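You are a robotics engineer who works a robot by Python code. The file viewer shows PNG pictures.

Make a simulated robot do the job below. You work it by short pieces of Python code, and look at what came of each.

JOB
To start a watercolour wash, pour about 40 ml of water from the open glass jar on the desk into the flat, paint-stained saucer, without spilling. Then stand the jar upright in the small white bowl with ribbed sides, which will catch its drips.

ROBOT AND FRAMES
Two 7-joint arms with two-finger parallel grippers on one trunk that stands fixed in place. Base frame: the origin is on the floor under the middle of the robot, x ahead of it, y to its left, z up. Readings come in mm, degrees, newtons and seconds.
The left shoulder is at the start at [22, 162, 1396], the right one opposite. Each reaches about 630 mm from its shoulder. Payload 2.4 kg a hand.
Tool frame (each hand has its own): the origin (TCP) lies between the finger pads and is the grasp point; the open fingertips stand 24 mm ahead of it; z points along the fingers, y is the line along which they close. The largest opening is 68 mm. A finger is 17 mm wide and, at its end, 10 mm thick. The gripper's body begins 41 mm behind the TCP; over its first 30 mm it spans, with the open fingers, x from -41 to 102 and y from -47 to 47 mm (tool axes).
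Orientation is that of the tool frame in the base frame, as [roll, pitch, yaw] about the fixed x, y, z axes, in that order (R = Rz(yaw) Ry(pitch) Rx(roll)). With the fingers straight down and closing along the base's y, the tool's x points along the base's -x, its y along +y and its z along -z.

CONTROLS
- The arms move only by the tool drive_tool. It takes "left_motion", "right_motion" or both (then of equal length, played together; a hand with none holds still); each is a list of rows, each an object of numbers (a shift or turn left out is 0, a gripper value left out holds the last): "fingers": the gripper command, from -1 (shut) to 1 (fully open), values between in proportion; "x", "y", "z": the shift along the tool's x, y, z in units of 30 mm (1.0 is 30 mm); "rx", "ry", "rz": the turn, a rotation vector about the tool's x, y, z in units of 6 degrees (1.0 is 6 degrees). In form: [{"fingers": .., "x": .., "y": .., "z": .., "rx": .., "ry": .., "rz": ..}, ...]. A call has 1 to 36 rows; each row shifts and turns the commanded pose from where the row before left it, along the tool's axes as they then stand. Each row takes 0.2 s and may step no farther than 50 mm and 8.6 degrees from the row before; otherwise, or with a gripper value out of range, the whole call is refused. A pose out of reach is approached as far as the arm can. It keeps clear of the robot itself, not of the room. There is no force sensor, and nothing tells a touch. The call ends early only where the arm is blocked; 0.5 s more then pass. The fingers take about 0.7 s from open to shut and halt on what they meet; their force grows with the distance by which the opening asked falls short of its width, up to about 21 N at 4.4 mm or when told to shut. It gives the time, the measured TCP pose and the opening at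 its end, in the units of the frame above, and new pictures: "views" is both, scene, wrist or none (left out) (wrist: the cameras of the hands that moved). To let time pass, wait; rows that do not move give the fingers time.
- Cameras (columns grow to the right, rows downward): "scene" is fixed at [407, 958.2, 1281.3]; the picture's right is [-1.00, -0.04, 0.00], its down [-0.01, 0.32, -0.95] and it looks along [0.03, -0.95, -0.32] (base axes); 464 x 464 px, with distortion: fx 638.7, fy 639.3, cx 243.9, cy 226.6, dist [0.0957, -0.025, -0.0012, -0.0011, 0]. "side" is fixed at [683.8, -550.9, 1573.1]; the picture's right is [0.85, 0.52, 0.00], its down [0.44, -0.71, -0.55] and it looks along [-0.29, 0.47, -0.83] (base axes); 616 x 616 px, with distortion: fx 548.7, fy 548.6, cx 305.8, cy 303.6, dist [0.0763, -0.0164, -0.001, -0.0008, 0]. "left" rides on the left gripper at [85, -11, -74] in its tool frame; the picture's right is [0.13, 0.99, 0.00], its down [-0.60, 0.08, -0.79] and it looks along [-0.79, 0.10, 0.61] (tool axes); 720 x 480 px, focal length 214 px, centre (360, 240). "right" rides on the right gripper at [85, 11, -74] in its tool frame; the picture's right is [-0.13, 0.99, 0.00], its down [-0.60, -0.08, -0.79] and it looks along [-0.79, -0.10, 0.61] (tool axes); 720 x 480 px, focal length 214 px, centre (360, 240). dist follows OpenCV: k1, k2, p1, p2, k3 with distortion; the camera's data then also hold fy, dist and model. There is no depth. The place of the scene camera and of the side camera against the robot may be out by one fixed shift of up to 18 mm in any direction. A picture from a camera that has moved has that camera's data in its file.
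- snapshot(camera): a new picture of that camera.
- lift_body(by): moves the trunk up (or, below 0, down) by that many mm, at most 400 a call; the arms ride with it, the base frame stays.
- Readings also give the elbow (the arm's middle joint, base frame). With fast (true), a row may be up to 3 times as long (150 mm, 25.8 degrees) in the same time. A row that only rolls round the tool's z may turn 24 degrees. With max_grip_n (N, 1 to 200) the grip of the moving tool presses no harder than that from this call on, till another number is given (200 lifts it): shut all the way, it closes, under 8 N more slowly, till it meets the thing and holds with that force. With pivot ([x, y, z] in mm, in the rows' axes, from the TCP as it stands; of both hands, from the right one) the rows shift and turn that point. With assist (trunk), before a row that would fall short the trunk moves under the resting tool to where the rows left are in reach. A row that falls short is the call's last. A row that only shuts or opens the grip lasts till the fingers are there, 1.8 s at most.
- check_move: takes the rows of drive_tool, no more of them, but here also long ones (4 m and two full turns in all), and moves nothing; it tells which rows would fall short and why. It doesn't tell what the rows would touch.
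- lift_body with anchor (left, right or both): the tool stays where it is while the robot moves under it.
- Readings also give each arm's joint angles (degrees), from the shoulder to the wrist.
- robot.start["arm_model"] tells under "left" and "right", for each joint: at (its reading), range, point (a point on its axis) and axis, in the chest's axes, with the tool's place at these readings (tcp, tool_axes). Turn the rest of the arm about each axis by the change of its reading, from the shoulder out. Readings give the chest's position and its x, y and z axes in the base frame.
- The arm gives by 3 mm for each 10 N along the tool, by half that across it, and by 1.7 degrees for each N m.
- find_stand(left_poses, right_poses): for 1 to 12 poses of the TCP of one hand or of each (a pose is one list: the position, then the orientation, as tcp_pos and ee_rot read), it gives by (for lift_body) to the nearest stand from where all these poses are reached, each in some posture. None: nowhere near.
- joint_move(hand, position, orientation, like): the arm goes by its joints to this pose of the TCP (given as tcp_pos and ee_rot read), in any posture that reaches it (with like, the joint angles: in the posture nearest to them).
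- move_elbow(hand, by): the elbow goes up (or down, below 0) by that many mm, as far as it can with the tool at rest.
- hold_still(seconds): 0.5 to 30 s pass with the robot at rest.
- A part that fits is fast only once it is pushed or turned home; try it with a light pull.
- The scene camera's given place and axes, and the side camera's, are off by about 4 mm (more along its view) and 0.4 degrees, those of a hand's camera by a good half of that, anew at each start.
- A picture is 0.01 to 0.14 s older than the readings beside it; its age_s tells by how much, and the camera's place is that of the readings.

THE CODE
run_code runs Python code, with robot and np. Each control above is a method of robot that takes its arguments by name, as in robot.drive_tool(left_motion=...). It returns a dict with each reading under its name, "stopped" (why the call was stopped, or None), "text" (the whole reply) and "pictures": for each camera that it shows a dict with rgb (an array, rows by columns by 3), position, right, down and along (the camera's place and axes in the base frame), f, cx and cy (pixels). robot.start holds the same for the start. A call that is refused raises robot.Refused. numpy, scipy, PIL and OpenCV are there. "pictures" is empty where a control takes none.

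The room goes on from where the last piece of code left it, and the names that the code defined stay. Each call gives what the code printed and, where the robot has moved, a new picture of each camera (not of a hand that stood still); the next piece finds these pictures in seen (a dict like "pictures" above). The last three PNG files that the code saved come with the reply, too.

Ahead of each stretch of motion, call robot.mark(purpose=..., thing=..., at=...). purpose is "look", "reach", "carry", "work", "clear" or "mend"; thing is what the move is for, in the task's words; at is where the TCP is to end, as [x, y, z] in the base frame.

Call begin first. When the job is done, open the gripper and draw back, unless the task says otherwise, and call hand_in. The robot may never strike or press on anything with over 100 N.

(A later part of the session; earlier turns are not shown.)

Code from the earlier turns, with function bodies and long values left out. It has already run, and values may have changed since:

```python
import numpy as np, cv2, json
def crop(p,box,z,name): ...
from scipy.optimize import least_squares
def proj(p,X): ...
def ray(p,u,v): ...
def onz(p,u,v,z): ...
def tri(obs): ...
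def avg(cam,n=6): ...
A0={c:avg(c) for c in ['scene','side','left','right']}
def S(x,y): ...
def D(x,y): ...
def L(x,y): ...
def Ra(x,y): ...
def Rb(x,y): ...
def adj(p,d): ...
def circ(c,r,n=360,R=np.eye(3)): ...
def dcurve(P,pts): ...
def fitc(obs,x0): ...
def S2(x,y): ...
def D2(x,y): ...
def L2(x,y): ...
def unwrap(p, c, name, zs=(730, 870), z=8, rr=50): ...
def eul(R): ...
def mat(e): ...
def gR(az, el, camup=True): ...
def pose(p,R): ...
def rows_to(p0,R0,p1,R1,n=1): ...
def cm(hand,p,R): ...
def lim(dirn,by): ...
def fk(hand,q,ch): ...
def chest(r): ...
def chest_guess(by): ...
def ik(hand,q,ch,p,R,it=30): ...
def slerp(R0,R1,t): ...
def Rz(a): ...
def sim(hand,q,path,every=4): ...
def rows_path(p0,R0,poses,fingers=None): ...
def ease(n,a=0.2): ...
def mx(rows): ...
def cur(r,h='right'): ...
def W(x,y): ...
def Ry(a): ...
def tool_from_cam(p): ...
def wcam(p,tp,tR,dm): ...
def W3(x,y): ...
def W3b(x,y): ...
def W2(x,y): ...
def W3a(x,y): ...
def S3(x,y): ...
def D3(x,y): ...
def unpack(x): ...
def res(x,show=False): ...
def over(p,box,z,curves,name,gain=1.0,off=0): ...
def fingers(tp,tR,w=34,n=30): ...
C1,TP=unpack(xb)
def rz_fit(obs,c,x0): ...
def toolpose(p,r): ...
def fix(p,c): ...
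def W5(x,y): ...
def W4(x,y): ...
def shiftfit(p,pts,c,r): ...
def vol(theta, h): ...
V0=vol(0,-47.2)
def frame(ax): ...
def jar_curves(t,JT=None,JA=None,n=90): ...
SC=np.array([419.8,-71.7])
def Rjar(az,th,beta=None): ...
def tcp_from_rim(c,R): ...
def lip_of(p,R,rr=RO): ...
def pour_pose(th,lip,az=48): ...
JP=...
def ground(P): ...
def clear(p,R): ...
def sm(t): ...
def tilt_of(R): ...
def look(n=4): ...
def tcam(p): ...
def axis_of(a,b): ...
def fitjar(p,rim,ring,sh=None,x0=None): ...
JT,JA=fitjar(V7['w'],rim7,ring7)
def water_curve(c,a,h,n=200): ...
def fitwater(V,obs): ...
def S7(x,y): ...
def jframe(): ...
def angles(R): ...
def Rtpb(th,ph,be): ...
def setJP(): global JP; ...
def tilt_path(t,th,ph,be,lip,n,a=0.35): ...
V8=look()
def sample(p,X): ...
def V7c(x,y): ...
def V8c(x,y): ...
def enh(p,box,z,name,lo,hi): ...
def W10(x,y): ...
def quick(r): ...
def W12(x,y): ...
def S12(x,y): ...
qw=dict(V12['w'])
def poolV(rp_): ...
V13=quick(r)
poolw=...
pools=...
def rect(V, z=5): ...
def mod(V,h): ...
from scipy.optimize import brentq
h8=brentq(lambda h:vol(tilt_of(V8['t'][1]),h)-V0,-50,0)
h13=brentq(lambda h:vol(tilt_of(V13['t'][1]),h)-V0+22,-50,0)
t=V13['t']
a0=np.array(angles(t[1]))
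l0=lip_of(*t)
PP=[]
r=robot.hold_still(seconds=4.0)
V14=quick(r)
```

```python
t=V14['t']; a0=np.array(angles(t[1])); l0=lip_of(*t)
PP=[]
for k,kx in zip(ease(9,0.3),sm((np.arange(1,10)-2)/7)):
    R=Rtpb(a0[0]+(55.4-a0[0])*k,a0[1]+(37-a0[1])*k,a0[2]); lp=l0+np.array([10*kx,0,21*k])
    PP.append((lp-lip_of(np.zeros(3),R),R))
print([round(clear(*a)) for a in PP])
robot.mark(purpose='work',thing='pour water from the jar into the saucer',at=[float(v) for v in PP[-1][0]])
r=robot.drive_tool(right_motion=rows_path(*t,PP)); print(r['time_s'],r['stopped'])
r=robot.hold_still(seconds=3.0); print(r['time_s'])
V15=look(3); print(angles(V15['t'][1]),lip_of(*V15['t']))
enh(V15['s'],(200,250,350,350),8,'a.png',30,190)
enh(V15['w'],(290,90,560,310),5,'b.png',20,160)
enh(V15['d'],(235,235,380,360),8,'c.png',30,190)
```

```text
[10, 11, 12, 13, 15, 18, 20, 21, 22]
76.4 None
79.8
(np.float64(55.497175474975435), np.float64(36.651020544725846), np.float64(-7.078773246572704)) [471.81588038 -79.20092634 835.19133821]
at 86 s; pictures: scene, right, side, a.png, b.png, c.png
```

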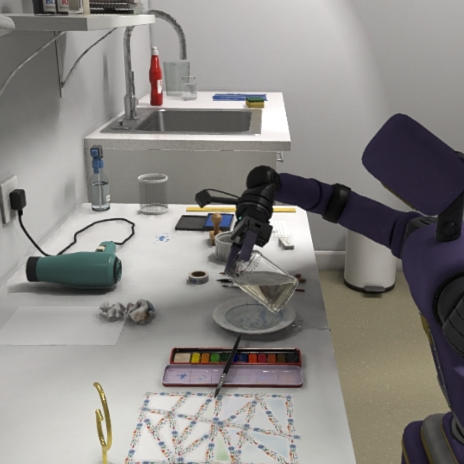

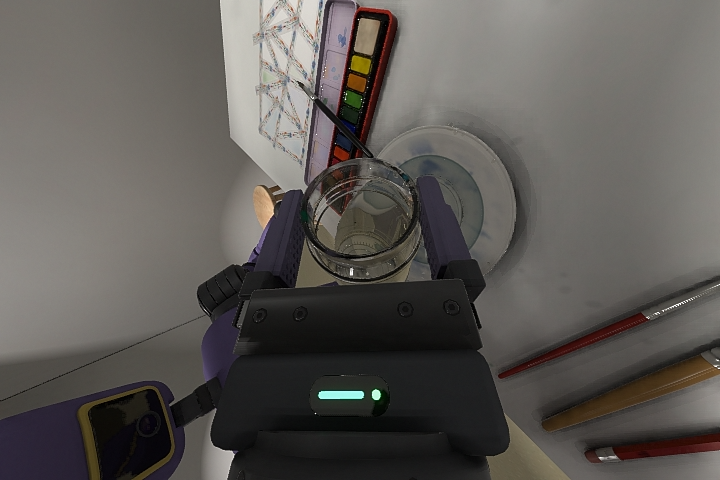

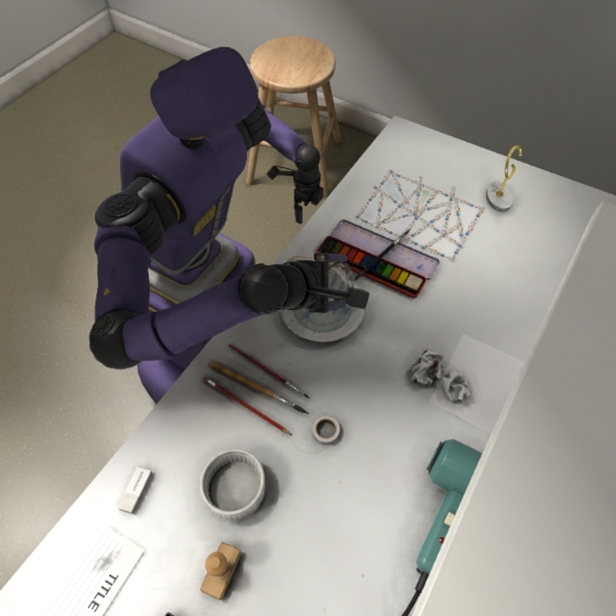

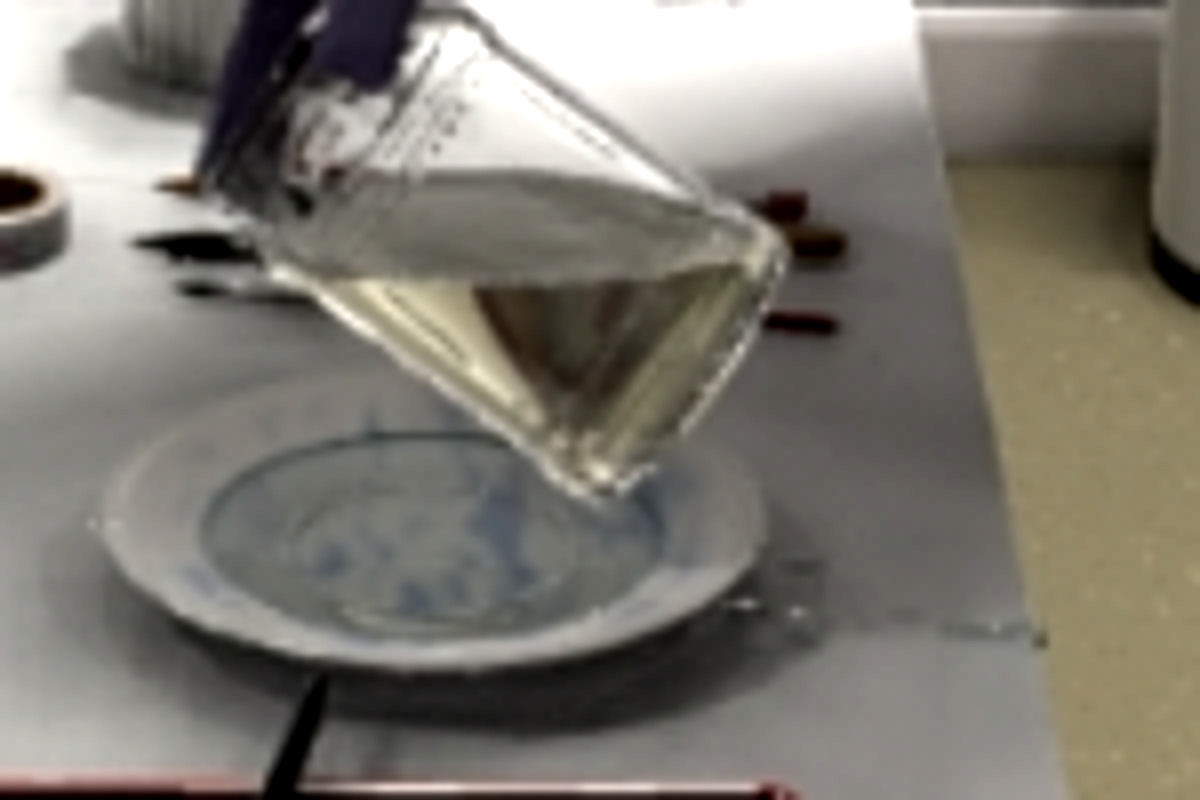

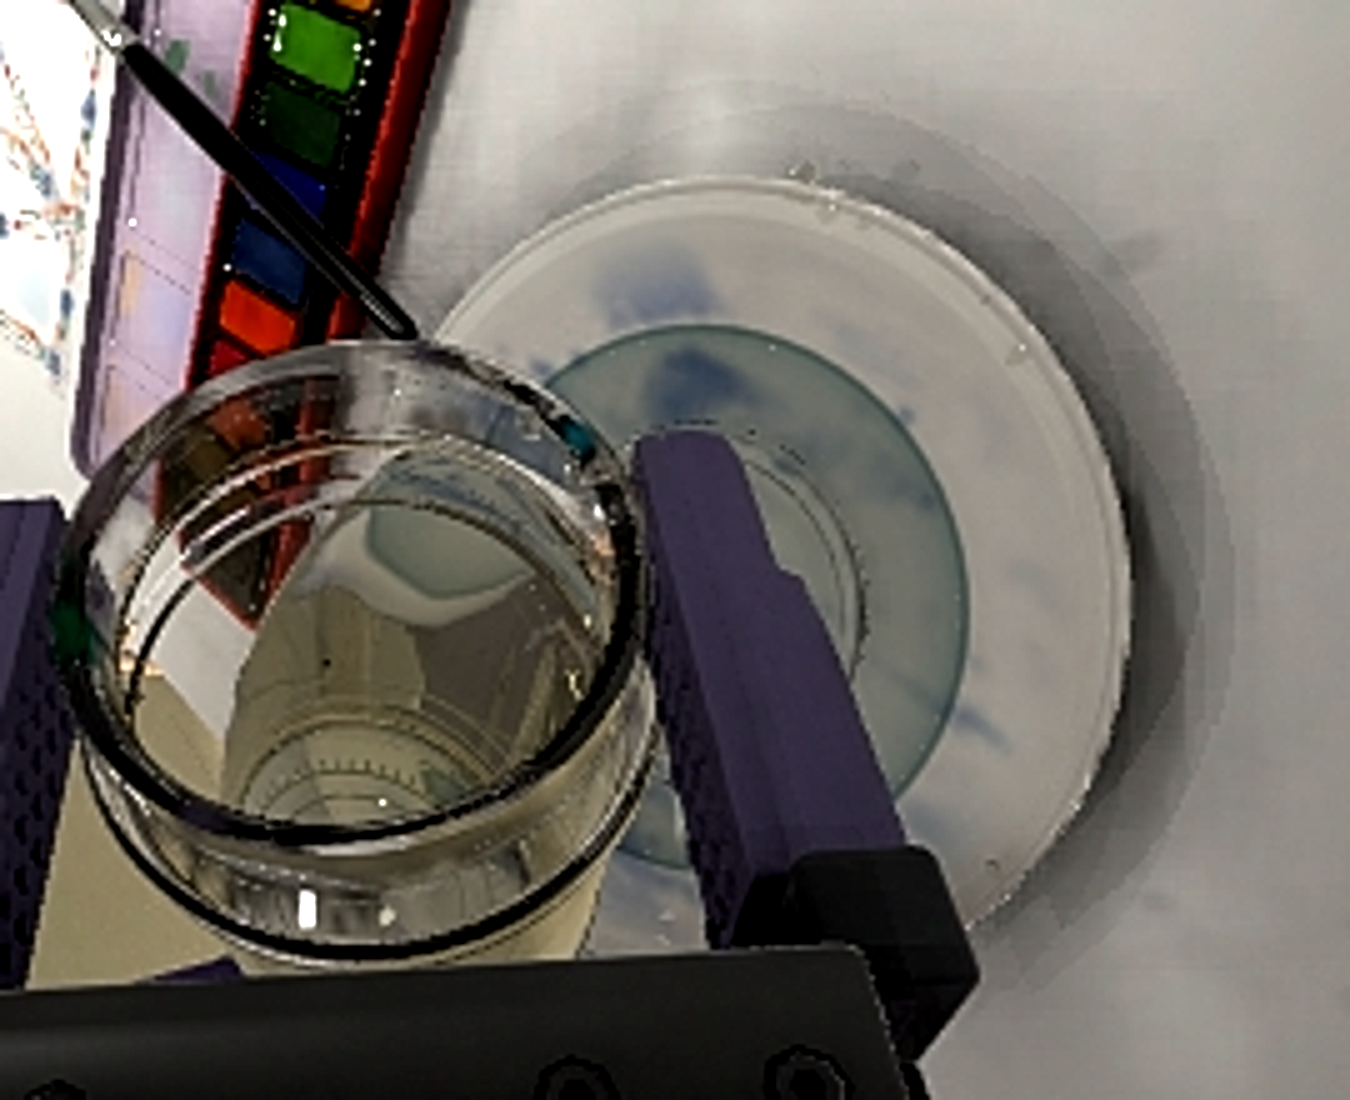

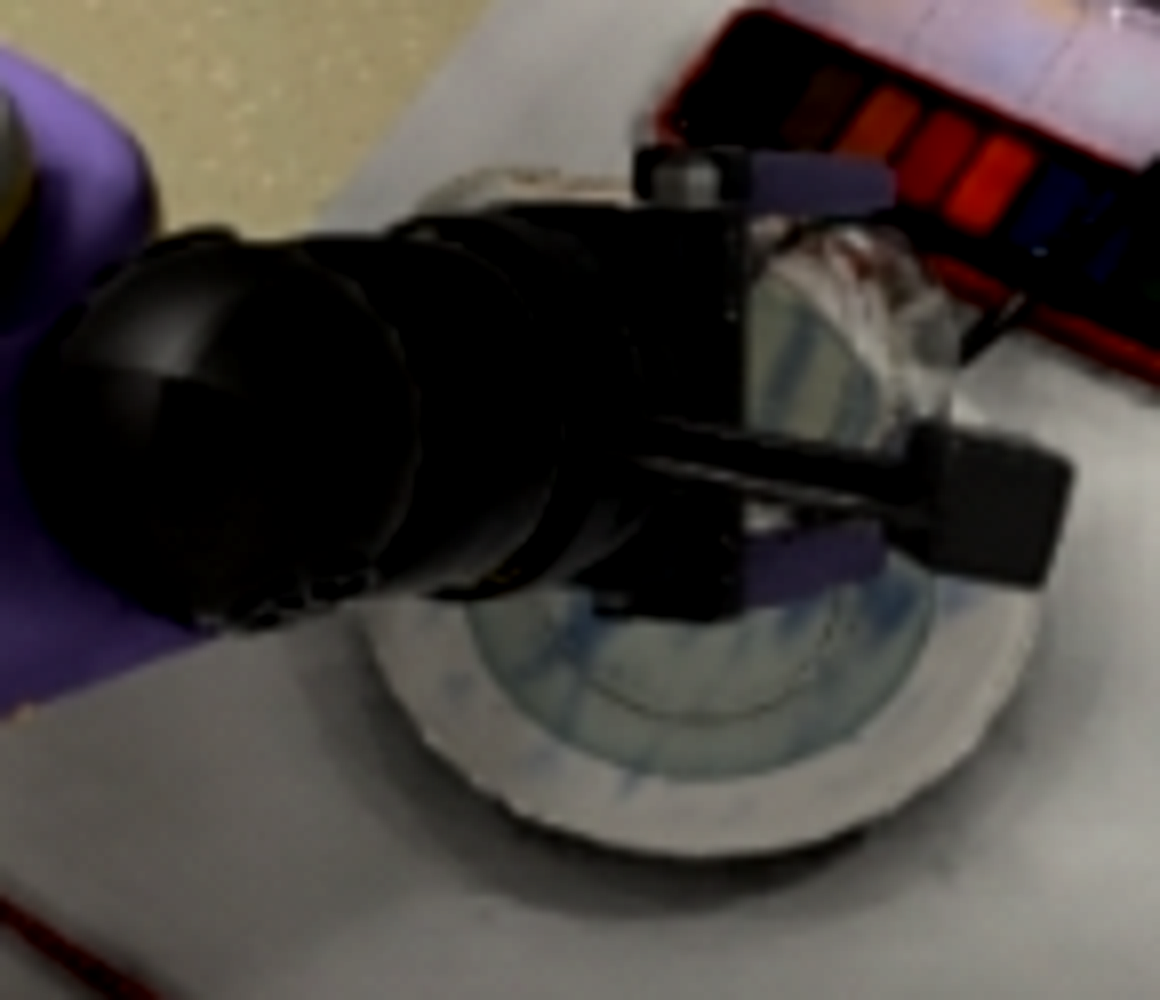

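```python
def W15(x,y): return (290+x/5,90+y/5)
def D15(x,y): return (235+x/8,235+y/8)
rimw=[W15(*a) for a in [(437,335),(520,245),(620,192),(730,175),(860,203),(980,278),(1080,410),(1131,580),(1115,730),(1060,845),(985,920)]]
d,e=shiftfit(V15['w'],rimw,np.r_[SC,759.4],75.0); print(d.round(1),e.round(1)); qw=dict(V15['w']); qw['position']=qw['position']-d
poolw=[W15(*a) for a in [(545,380),(610,338),(700,323),(800,345),(890,410),(950,510),(971,620),(950,720),(900,800),(690,869),(625,852)]]
pools=[S12(*a) for a in [(200,535),(240,472),(320,440),(430,430),(667,530),(630,597),(540,630),(430,640),(320,622),(235,583)]]
poold=[D15(*a) for a in [(468,605),(500,690),(580,752),(700,778),(820,750),(900,690),(937,600)]]
print('all',fitc([(qw,poolw),(V15['s'],pools),(V15['d'],poold)],[420,-72,752,52]))
print('scene',rz_fit([(V15['s'],pools)],SC,[751,51]),'wrist',rz_fit([(qw,poolw)],SC,[751,51]))
fitwater(V15,[('w',[W15(*a) for a in [(221,795),(228,730),(243,670),(268,605),(303,545),(345,495),(380,462)]])])
th=tilt_of(V15['t'][1]); h15=brentq(lambda h:vol(th,h)-V0+38,-50,0)
over(V15['s'],(218,243,308,323),13,mod(V15,h15),'a.png',1.5,30)
over(V15['w'],(280,145,445,295),7,mod(V15,h15)[:1]+jar_curves(V15['t'])[:2],'b.png',1.8,20)
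```

```text
[ 0.6 -1.2  3.1] [-0.8  0.   0.6  0.7  0.  -0.4 -0.8  0.2  0.3  0.4 -0.3]
all (array([420.6, -71.8, 753.4,  52.5]), array([-0.1,  0.5,  0.1,  0.2,  0.1, -0.1,  0.4,  0.2,  0.3, -0.9, -0.6, -0.4,  0. ,  0.2,  0.1,  1. ,  0.8,  0.2, -0.1, -0.6, -0.9, -0.1,  0.4, -0.1, -0.6,
       -0.9, -0.5, -0.2]))
scene (array([753.86,  52.82]), np.float64(0.6)) wrist (array([751.45,  52.85]), np.float64(1.1))
tilt 55.5 level -33.2 (lip -23.9) poured 40.3 [-0.1  0.1  0.3  0.5  0.6 -0.3 -0.5]
at 86 s; pictures: a.png, b.png
```

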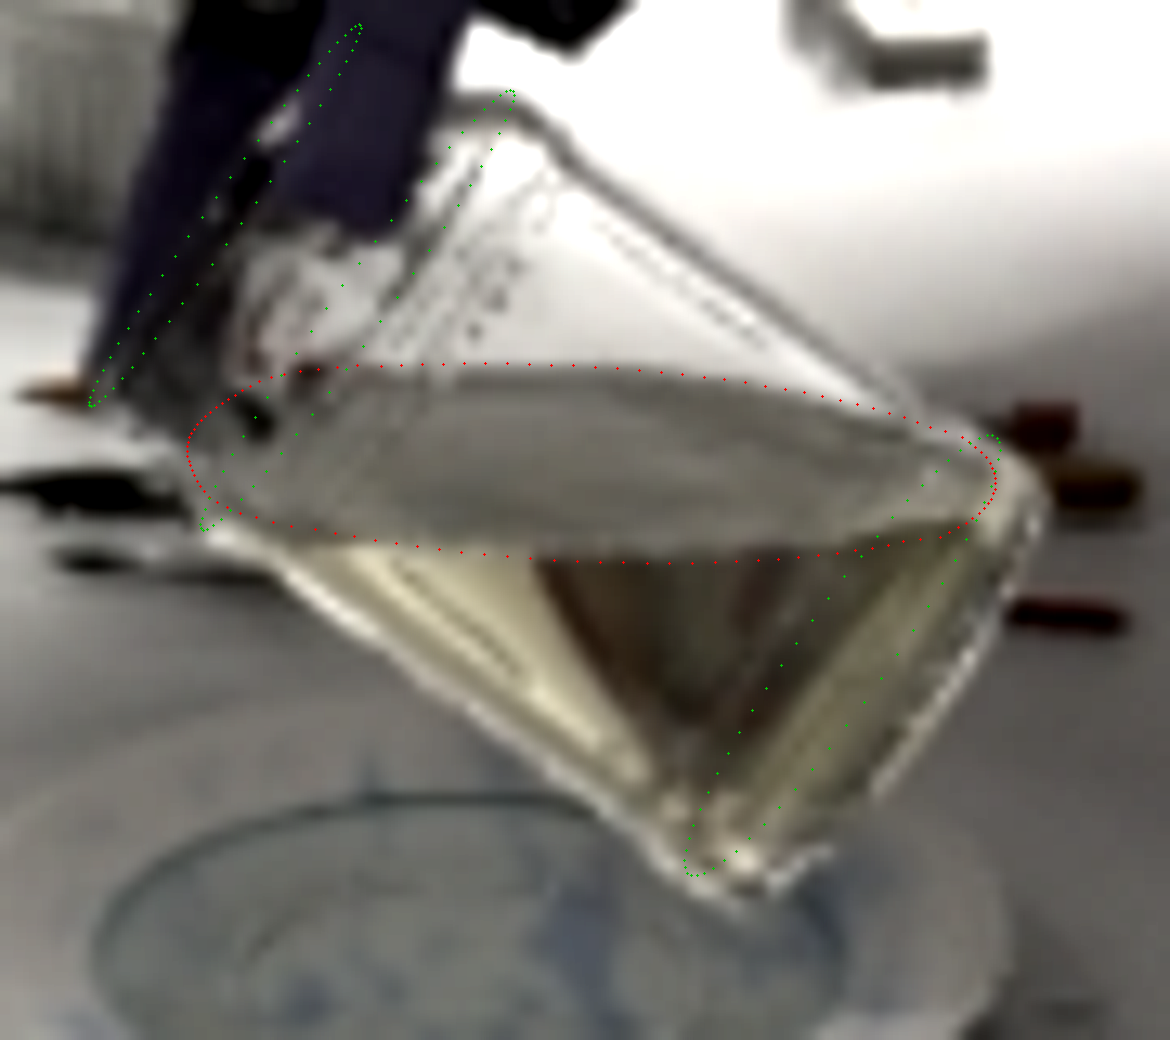

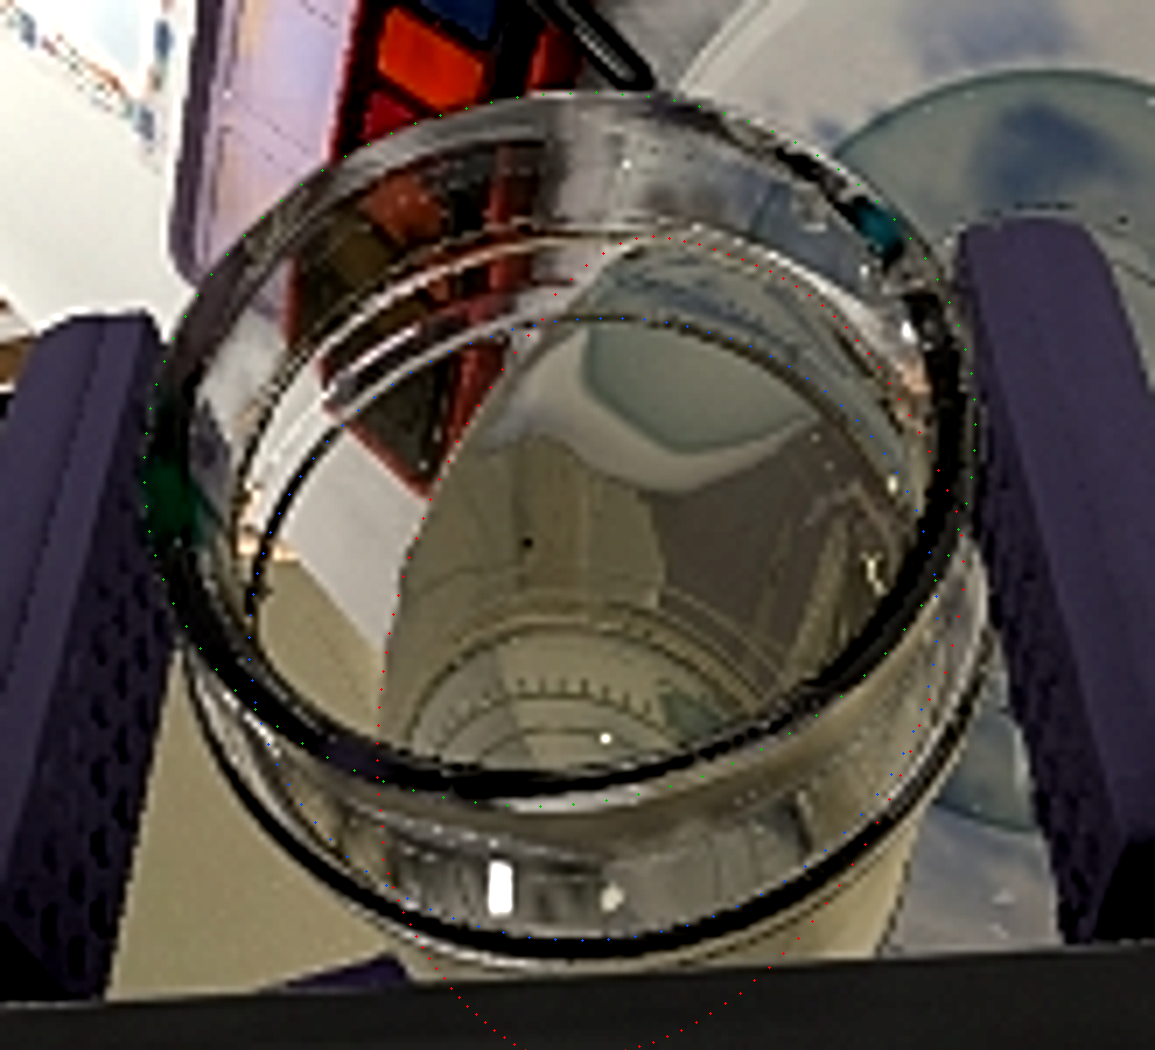

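```python
t=V15['t']; a0=np.array(angles(t[1])); azu=a0[2]+90-a0[1]
def Rua(az,th=0): return Rtpb(th,a0[1],az-90+a0[1])
def foot(p,R): return p+R@(JT-112.5*JA)
f0=foot(*t); print(f0,azu)
fE=np.array([463,-250,803.]); MV=[]
for k in ease(34,0.2):
    kt=sm(k/0.62); km=np.clip((k-0.42)/0.58,0,1)**1.5
    R=Rua(azu+(18-azu)*km,a0[0]*(1-kt))
    fm=f0+(np.array([420,-72,796.])-f0)*kt; fp=fm+(fE-[420,-72,796.])*km
    MV.append((fp-foot(np.zeros(3),R),R))
print([round(clear(*a)) for a in MV]); rows=rows_path(*t,MV); print(mx(rows))
print([tuple((lambda P:P[P[:,2].argmin()][:2].round().astype(int).tolist())(p+JP@R.T)) for p,R in MV[:20:2]])
print(robot.check_move(right_motion=rows)['text'])
BC=np.array([472.8,-406.2]); Rf=Rua(3)
rest=[(fE+(np.r_[BC,800]-fE)*k-foot(np.zeros(3),Rua(18-15*k)),Rua(18-15*k)) for k in (.25,.5,.75,1)]+[(np.r_[BC,z]-foot(np.zeros(3),Rf),Rf) for z in (780,760,745)]
q=sim('right',r['right_joint angles'],[(p,R,chest(r)) for p,R in MV+rest],4)
enh(A0['side'],(190,440,280,530),11,'a.png',20,230); enh(A0['left'],(55,115,165,195),10,'b.png',20,200)
```

```text
[361.9357916  -65.55597547 797.67239091] 46.270206208701445
[22, 22, 22, 23, 25, 26, 27, 29, 30, 32, 35, 37, 39, 41, 44, 46, 46, 43, 41, 37, 37, 38, 38, 38, 39, 39, 45, 60, 61, 61, 62, 62, 62, 62]
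(np.float64(13.720717446678503), np.float64(4.612709881664269))
[(381, -66), (382, -66), (386, -66), (394, -67), (405, -69), (418, -70), (430, -71), (440, -73), (450, -83), (458, -99)]
every row is in reach
3 [446. -86. 868.] [ 114.   56.  -74.  101.  120.  -62. -152.] err 0.0 elbow [ 246. -344.  889.] wrist [ 404. -211.  969.]
7 [443. -86. 883.] [ 115.   59.  -73.  107.  114.  -57. -153.] err 0.0 elbow [ 236. -352.  892.] wrist [ 382. -208.  977.]
11 [432. -84. 899.] [ 116.   64.  -72.  119.  102.  -48. -153.] err 0.0 elbow [ 217. -364.  892.] wrist [ 346. -203.  975.]
15 [420. -86. 906.] [ 115.   70.  -73.  130.   85.  -38. -150.] err 0.0 elbow [ 196. -377.  886.] wrist [ 313. -202.  958.]
19 [ 418. -112.  907.] [ 114.   77.  -73.  134.   74.  -34. -147.] err 0.0 elbow [ 169. -388.  880.] wrist [ 297. -218.  946.]
23 [ 428. -152.  909.] [ 114.   83.  -73.  133.   75.  -35. -150.] err 0.0 elbow [ 146. -394.  877.] wrist [ 294. -244.  947.]
27 [ 439. -203.  911.] [ 114.   88.  -73.  129.   76.  -35. -152.] err 0.0 elbow [ 126. -398.  875.] wrist [ 294. -274.  949.]
31 [ 450. -247.  913.] [ 113.   91.  -73.  124.   75.  -36. -153.] err 0.0 elbow [ 114. -400.  873.] wrist [ 297. -299.  951.]
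35 [ 456. -330.  911.] [ 113.   96.  -74.  113.   84.  -34. -167.] err 0.0 elbow [  93. -401.  871.] wrist [ 297. -359.  950.]
39 [ 460. -407.  870.] [ 111.   99.  -82.  102.   91.  -24. -172.] err 27.6 elbow [  81. -401.  866.] wrist [ 299. -415.  908.]
40 [ 460. -407.  855.] [ 109.  100.  -85.  103.   90.  -20. -172.] err 27.2 elbow [  79. -401.  865.] wrist [ 299. -415.  893.]
at 90 s; pictures: scene, side, a.png, b.png
```

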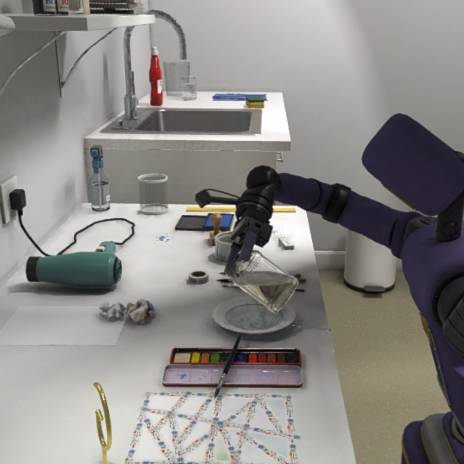

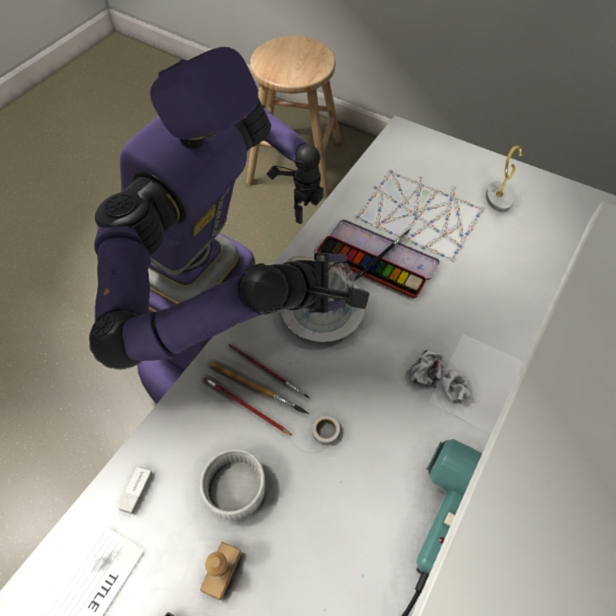

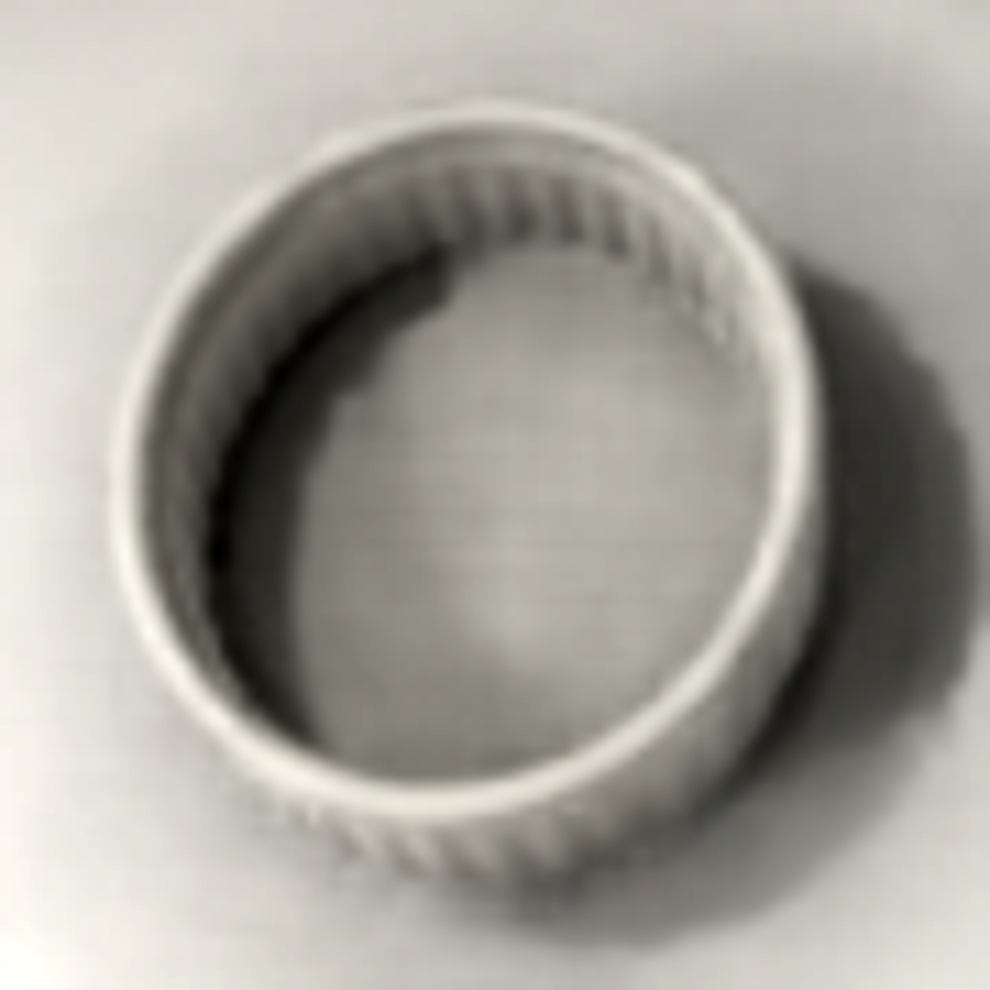

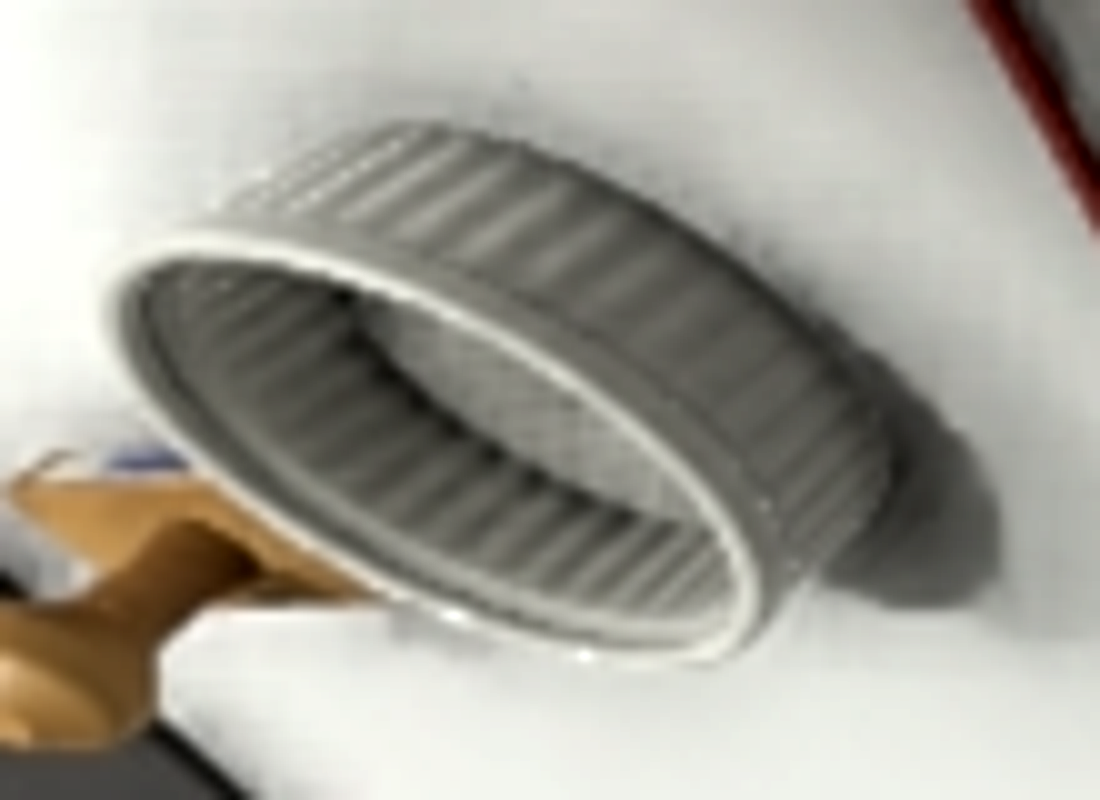

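```python
def plan(azm,azf):
    MV=[]
    for k in ease(34,0.2):
        kt=sm(k/0.62); km=np.clip((k-0.42)/0.58,0,1)**1.5
        R=Rua(azu+(azm-azu)*km,a0[0]*(1-kt))
        fm=f0+(np.array([420,-72,796.])-f0)*kt; fp=fm+(fE-[420,-72,796.])*km
        MV.append((fp-foot(np.zeros(3),R),R))
    Rf=Rua(azf)
    rest=[(fE+(np.r_[BC,800]-fE)*k-foot(np.zeros(3),Rua(azm+(azf-azm)*k)),Rua(azm+(azf-azm)*k)) for k in np.linspace(0,1,9)[1:]]+[(np.r_[BC,z]-foot(np.zeros(3),Rf),Rf) for z in (790,780,770,760,745)]
    p=rest[-1][0]; rest+=[(p-k*Rf[:,2],Rf) for k in (20,40,60,80)]
    return MV,rest
for azm,azf in [(10,-15),(3,-25),(0,-30)]:
    MV,rest=plan(azm,azf); q=np.array(r['right_joint angles']); log=[]
    for p,R in MV+rest:
        q,e=ik('right',q,chest(r),p,R); log.append(np.r_[q,e,fk('right',q,chest(r))[2][3]])
    log=np.array(log); print(azm,azf); print(log[[33,41,46,50]].round()); print(log.min(0).round(),log.max(0).round())
```

```text
10 -15
[[ 114.   89.  -73.  128.   58.  -45. -135.    0.  120. -399.  874.]
 [ 112.   94.  -74.  111.   50.  -46. -135.    0.  100. -401.  871.]
 [ 107.   97.  -83.  115.   35.  -38. -121.    0.   88. -401.  867.]
 [ 109.  114.  -78.  133.   43.  -42. -124.    0.   18. -389.  867.]]
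[ 107.   56.  -83.  100.   35.  -63. -153.    0.   18. -401.  867.] [ 116.  114.  -72.  135.  121.  -36. -121.    0.  247. -344.  892.]
3 -25
[[ 114.   86.  -72.  132.   49.  -55. -125.    0.  132. -397.  876.]
 [ 112.   90.  -74.  114.   38.  -60. -123.    0.  117. -400.  873.]
 [ 106.   93.  -81.  118.   25.  -53. -110.    0.  105. -401.  867.]
 [ 109.  106.  -77.  139.   32.  -63. -110.    0.   50. -397.  868.]]
[ 106.   56.  -81.  100.   25.  -63. -153.    0.   50. -401.  867.] [ 116.  106.  -72.  139.  121.  -36. -109.    0.  247. -344.  892.]
0 -30
[[ 114.   85.  -72.  133.   46.  -59. -121.    0.  139. -396.  877.]
 [ 112.   87.  -74.  115.   33.  -67. -118.    0.  129. -398.  874.]
 [ 105.   90.  -81.  119.   23.  -61. -106.    0.  117. -400.  867.]
 [ 109.  101.  -77.  140.   28.  -74. -106.    0.   73. -400.  869.]]
[ 105.   56.  -81.  100.   23.  -74. -153.    0.   73. -401.  867.] [ 116.  101.  -72.  140.  121.  -37. -106.    0.  247. -344.  892.]
at 90 s; pictures: none, as the robot has not moved
```

```python
MV,rest=plan(10,-15); rows=rows_path(*t,MV); print(mx(rows),robot.check_move(right_motion=rows)['text'])
robot.mark(purpose='carry',thing='open glass jar',at=[float(v) for v in MV[-1][0]])
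r=robot.drive_tool(right_motion=rows); print(r['text'])
V16=look(4); t=V16['t']; print(tilt_of(t[1]),foot(*t))
over(V16['w'],(280,145,445,295),7,jar_curves(t)[:2],'a.png',1.3,10)
over(V16['w'],(440,150,660,350),5,[circ([*BC,784.8],44.6,90),circ([*BC,785.5],39.6,90)],'b.png')
enh(V16['s'],(190,170,350,350),6,'c.png',30,220)
```

```text
(np.float64(13.579501065652208), np.float64(4.612709881664269)) every row is in reach
time_s: 102.0
left_tcp_pos: [137.7, 335.8, 489.7]
left_ee_rot: [-179.8, -0.1, 179.9]
left_opening: 67.8
left_joint angles: [-45.2, 36.1, 27.4, 120.6, 44.7, -67.8, -1.3]
left_elbow: [-60.2, 314.2, 755.3]
right_tcp_pos: [451.4, -250.7, 913.3]
right_ee_rot: [175.0, -76.5, 14.9]
right_opening: 62.2
right_joint angles: [109.8, 88.9, -68.3, 129.3, 57.9, -45.9, -134.7]
right_elbow: [121.2, -397.8, 875.8]
right joints allow a turn about the tool's z of: [300.0, -30.0]
trunk travel left (down, up): [-84.0, 766.0]
chest position: [75.5, 0.1, 870.6]
chest axes: [[0.9551, 0.0001, -0.2961], [0.0, 1.0, 0.0004], [0.2961, -0.0004, 0.9551]]
0.16527291174151268 [ 462.39836606 -248.82641387  801.65801123]
at 102 s; pictures: scene, right, side, a.png, b.png, c.png
```

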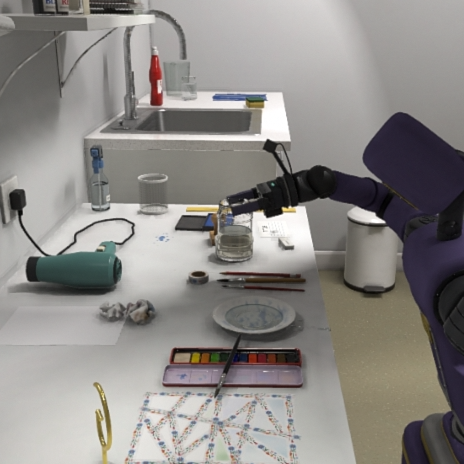

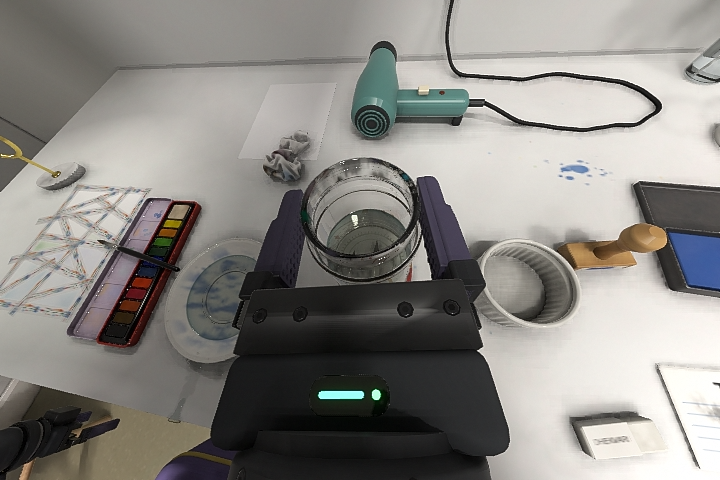

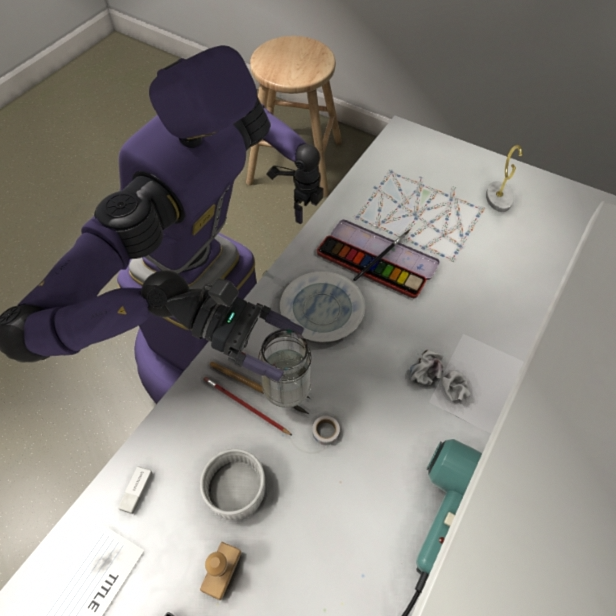

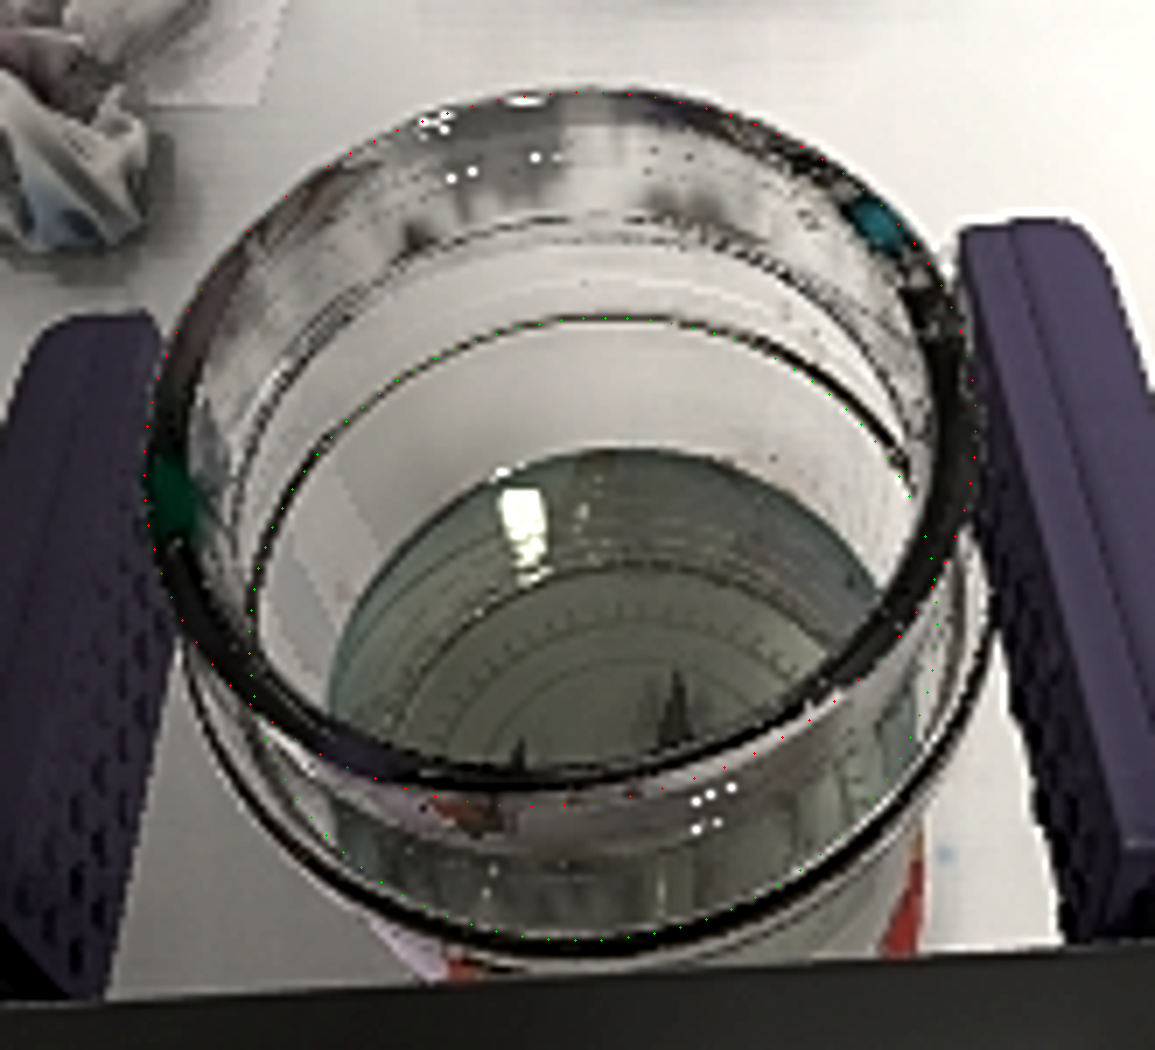

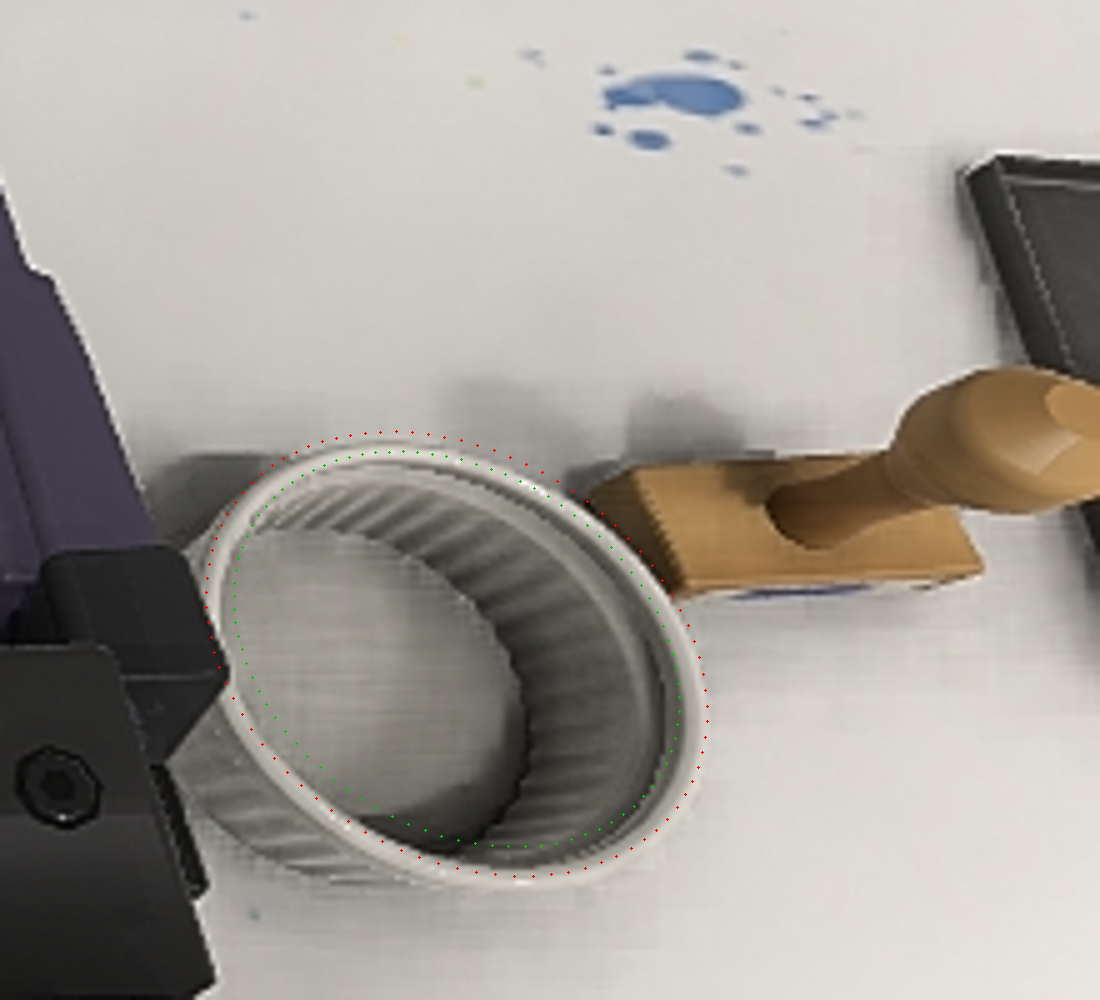

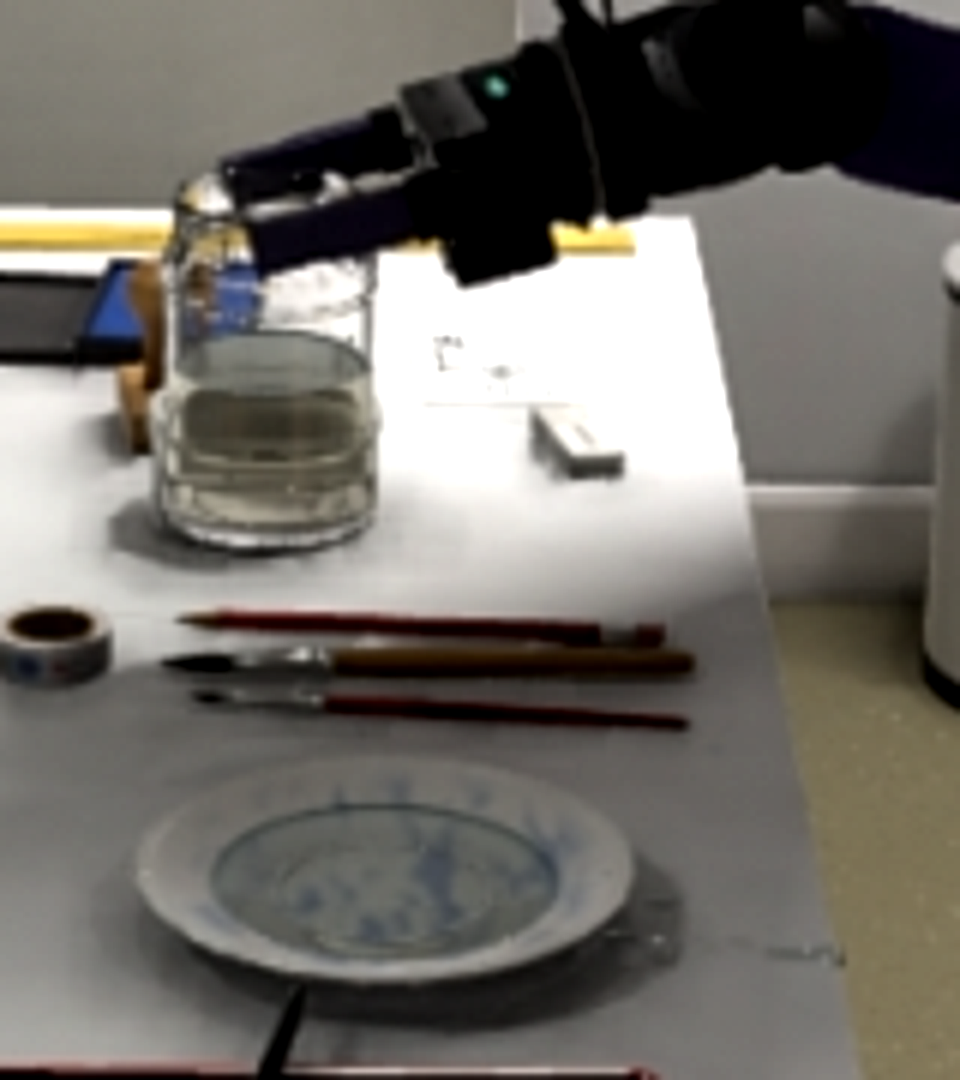

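```python
rim16=[W5(*a) for a in [(146,500),(160,380),(215,265),(300,182),(400,125),(500,96),(600,88),(720,108),(830,168),(915,250),(970,380),(975,480),(935,590),(850,690),(700,762),(550,792),(420,784),(290,736),(190,640)]]
ring16=[W5(*a) for a in [(254,620),(272,520),(330,437),(420,368),(520,327),(620,316),(740,335),(820,378),(895,455)]]
JT,JA=fitjar(V16['w'],rim16,ring16); setJP(); t=V16['t']; print('tilt',tilt_of(t[1]),(t[1]@JA).round(3))
c=t[0]+t[1]@JT
wat16=[W5(*a) for a in [(328,700),(350,615),(410,535),(500,472),(620,446),(730,462),(820,520),(878,595),(916,720)]]
f=least_squares(lambda x:dcurve(proj(V16['w'],circ(c+x[0]*(t[1]@JA),33.46)),np.array(wat16)),[-58]); print('level',f.x,f.fun.round(1),'ml',(-f.x[0]-46.92)*np.pi*33.5**2/1000)
print(rz_fit([(V16['w'],wat16)],c,[c[2]-58,33.5]),c)
def B16(x,y): return (440+x/5,150+y/5)
bout=[B16(*a) for a in [(207,590),(235,505),(300,457),(390,440),(500,465),(600,527),(675,610),(706,710),(685,810),(610,872),(520,885),(420,872)]]
binn=[B16(*a) for a in [(222,600),(245,530),(300,478),(380,462),(490,485),(590,550),(660,630),(683,715),(660,805),(590,855),(510,865),(420,850),(330,800),(260,725)]]
bfl=[B16(*a) for a in [(270,530),(340,530),(420,560),(480,610),(520,690),(528,750),(505,810),(470,842)]]
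def Db(x,y): return (190+x/11,440+y/11)
dout=[Db(*a) for a in [(110,490),(160,310),(290,165),(490,98),(680,165),(790,300),(818,430),(770,620),(640,760),(430,820),(250,780),(140,640)]]
dinn=[Db(*a) for a in [(140,490),(185,320),(310,185),(490,128),(660,185),(755,300),(778,430),(735,600),(620,725),(430,785),(270,745),(170,630)]]
dfl=[Db(*a) for a in [(215,600),(215,480),(290,340),(430,255),(560,245)]]
print('outer',fitc([(V16['w'],bout),(C1['side'],dout)],[472,-406,785,44])); print('inner',fitc([(V16['w'],binn),(C1['side'],dinn)],[472,-406,785,40]))
print('floor',fitc([(V16['w'],bfl),(C1['side'],dfl)],[472,-406,745,38]))
enh(V16['w'],(140,225,280,440),5,'a.png',50,190)
enh(V16['d'],(245,250,375,355),9,'b.png',50,180)
over(V16['d'],(240,310,330,420),10,jar_curves(t),'c.png')
```

```text
jar [ 5.57 -0.11 11.71  6.22  0.78] max 1.2
tilt 0.5452465360267039 [0.004 0.009 1.   ]
level [-60.1505325] [-1.  -0.4 -0.4  0.2  0.4  0.8  0.  -0.3  0.6] ml 46.646258064116374
(array([853.01,  33.83]), np.float64(1.6)) [ 462.98701969 -248.78823628  914.38152563]
outer (array([ 471.3, -407. ,  782.5,   45. ]), array([-0.5,  0.4,  0.2,  0.1, -0.4, -0.7,  0.2,  0.1,  0.5,  0.2, -0.7,  0.3, -0.3, -0.4, -0. ,  0.5, -0.3, -0. ,  0.1,  0.2,  0. , -0.5,  0.6, -0.2]))
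inner (array([ 470.6, -406.8,  782.3,   41. ]), array([ 0.4,  0.4,  0.8, -0.1, -0.9, -1.4,  0.2,  0.6,  1.1,  0.2, -0.7, -0.4, -0.4, -0.1, -0.4, -0.5, -0.3,  0.2,  0. ,  0.1, -0.3, -0.1, -0.1, -0.1,  0.4,
       -0. ]))
floor (array([ 471.1, -406.3,  745.3,   38.4]), array([ 0.1,  0. ,  0.1,  0.2, -0.6,  0. ,  0.2,  0.4, -0.7,  0.1,  0.3, -0.2, -0.3]))
at 102 s; pictures: a.png, b.png, c.png
```

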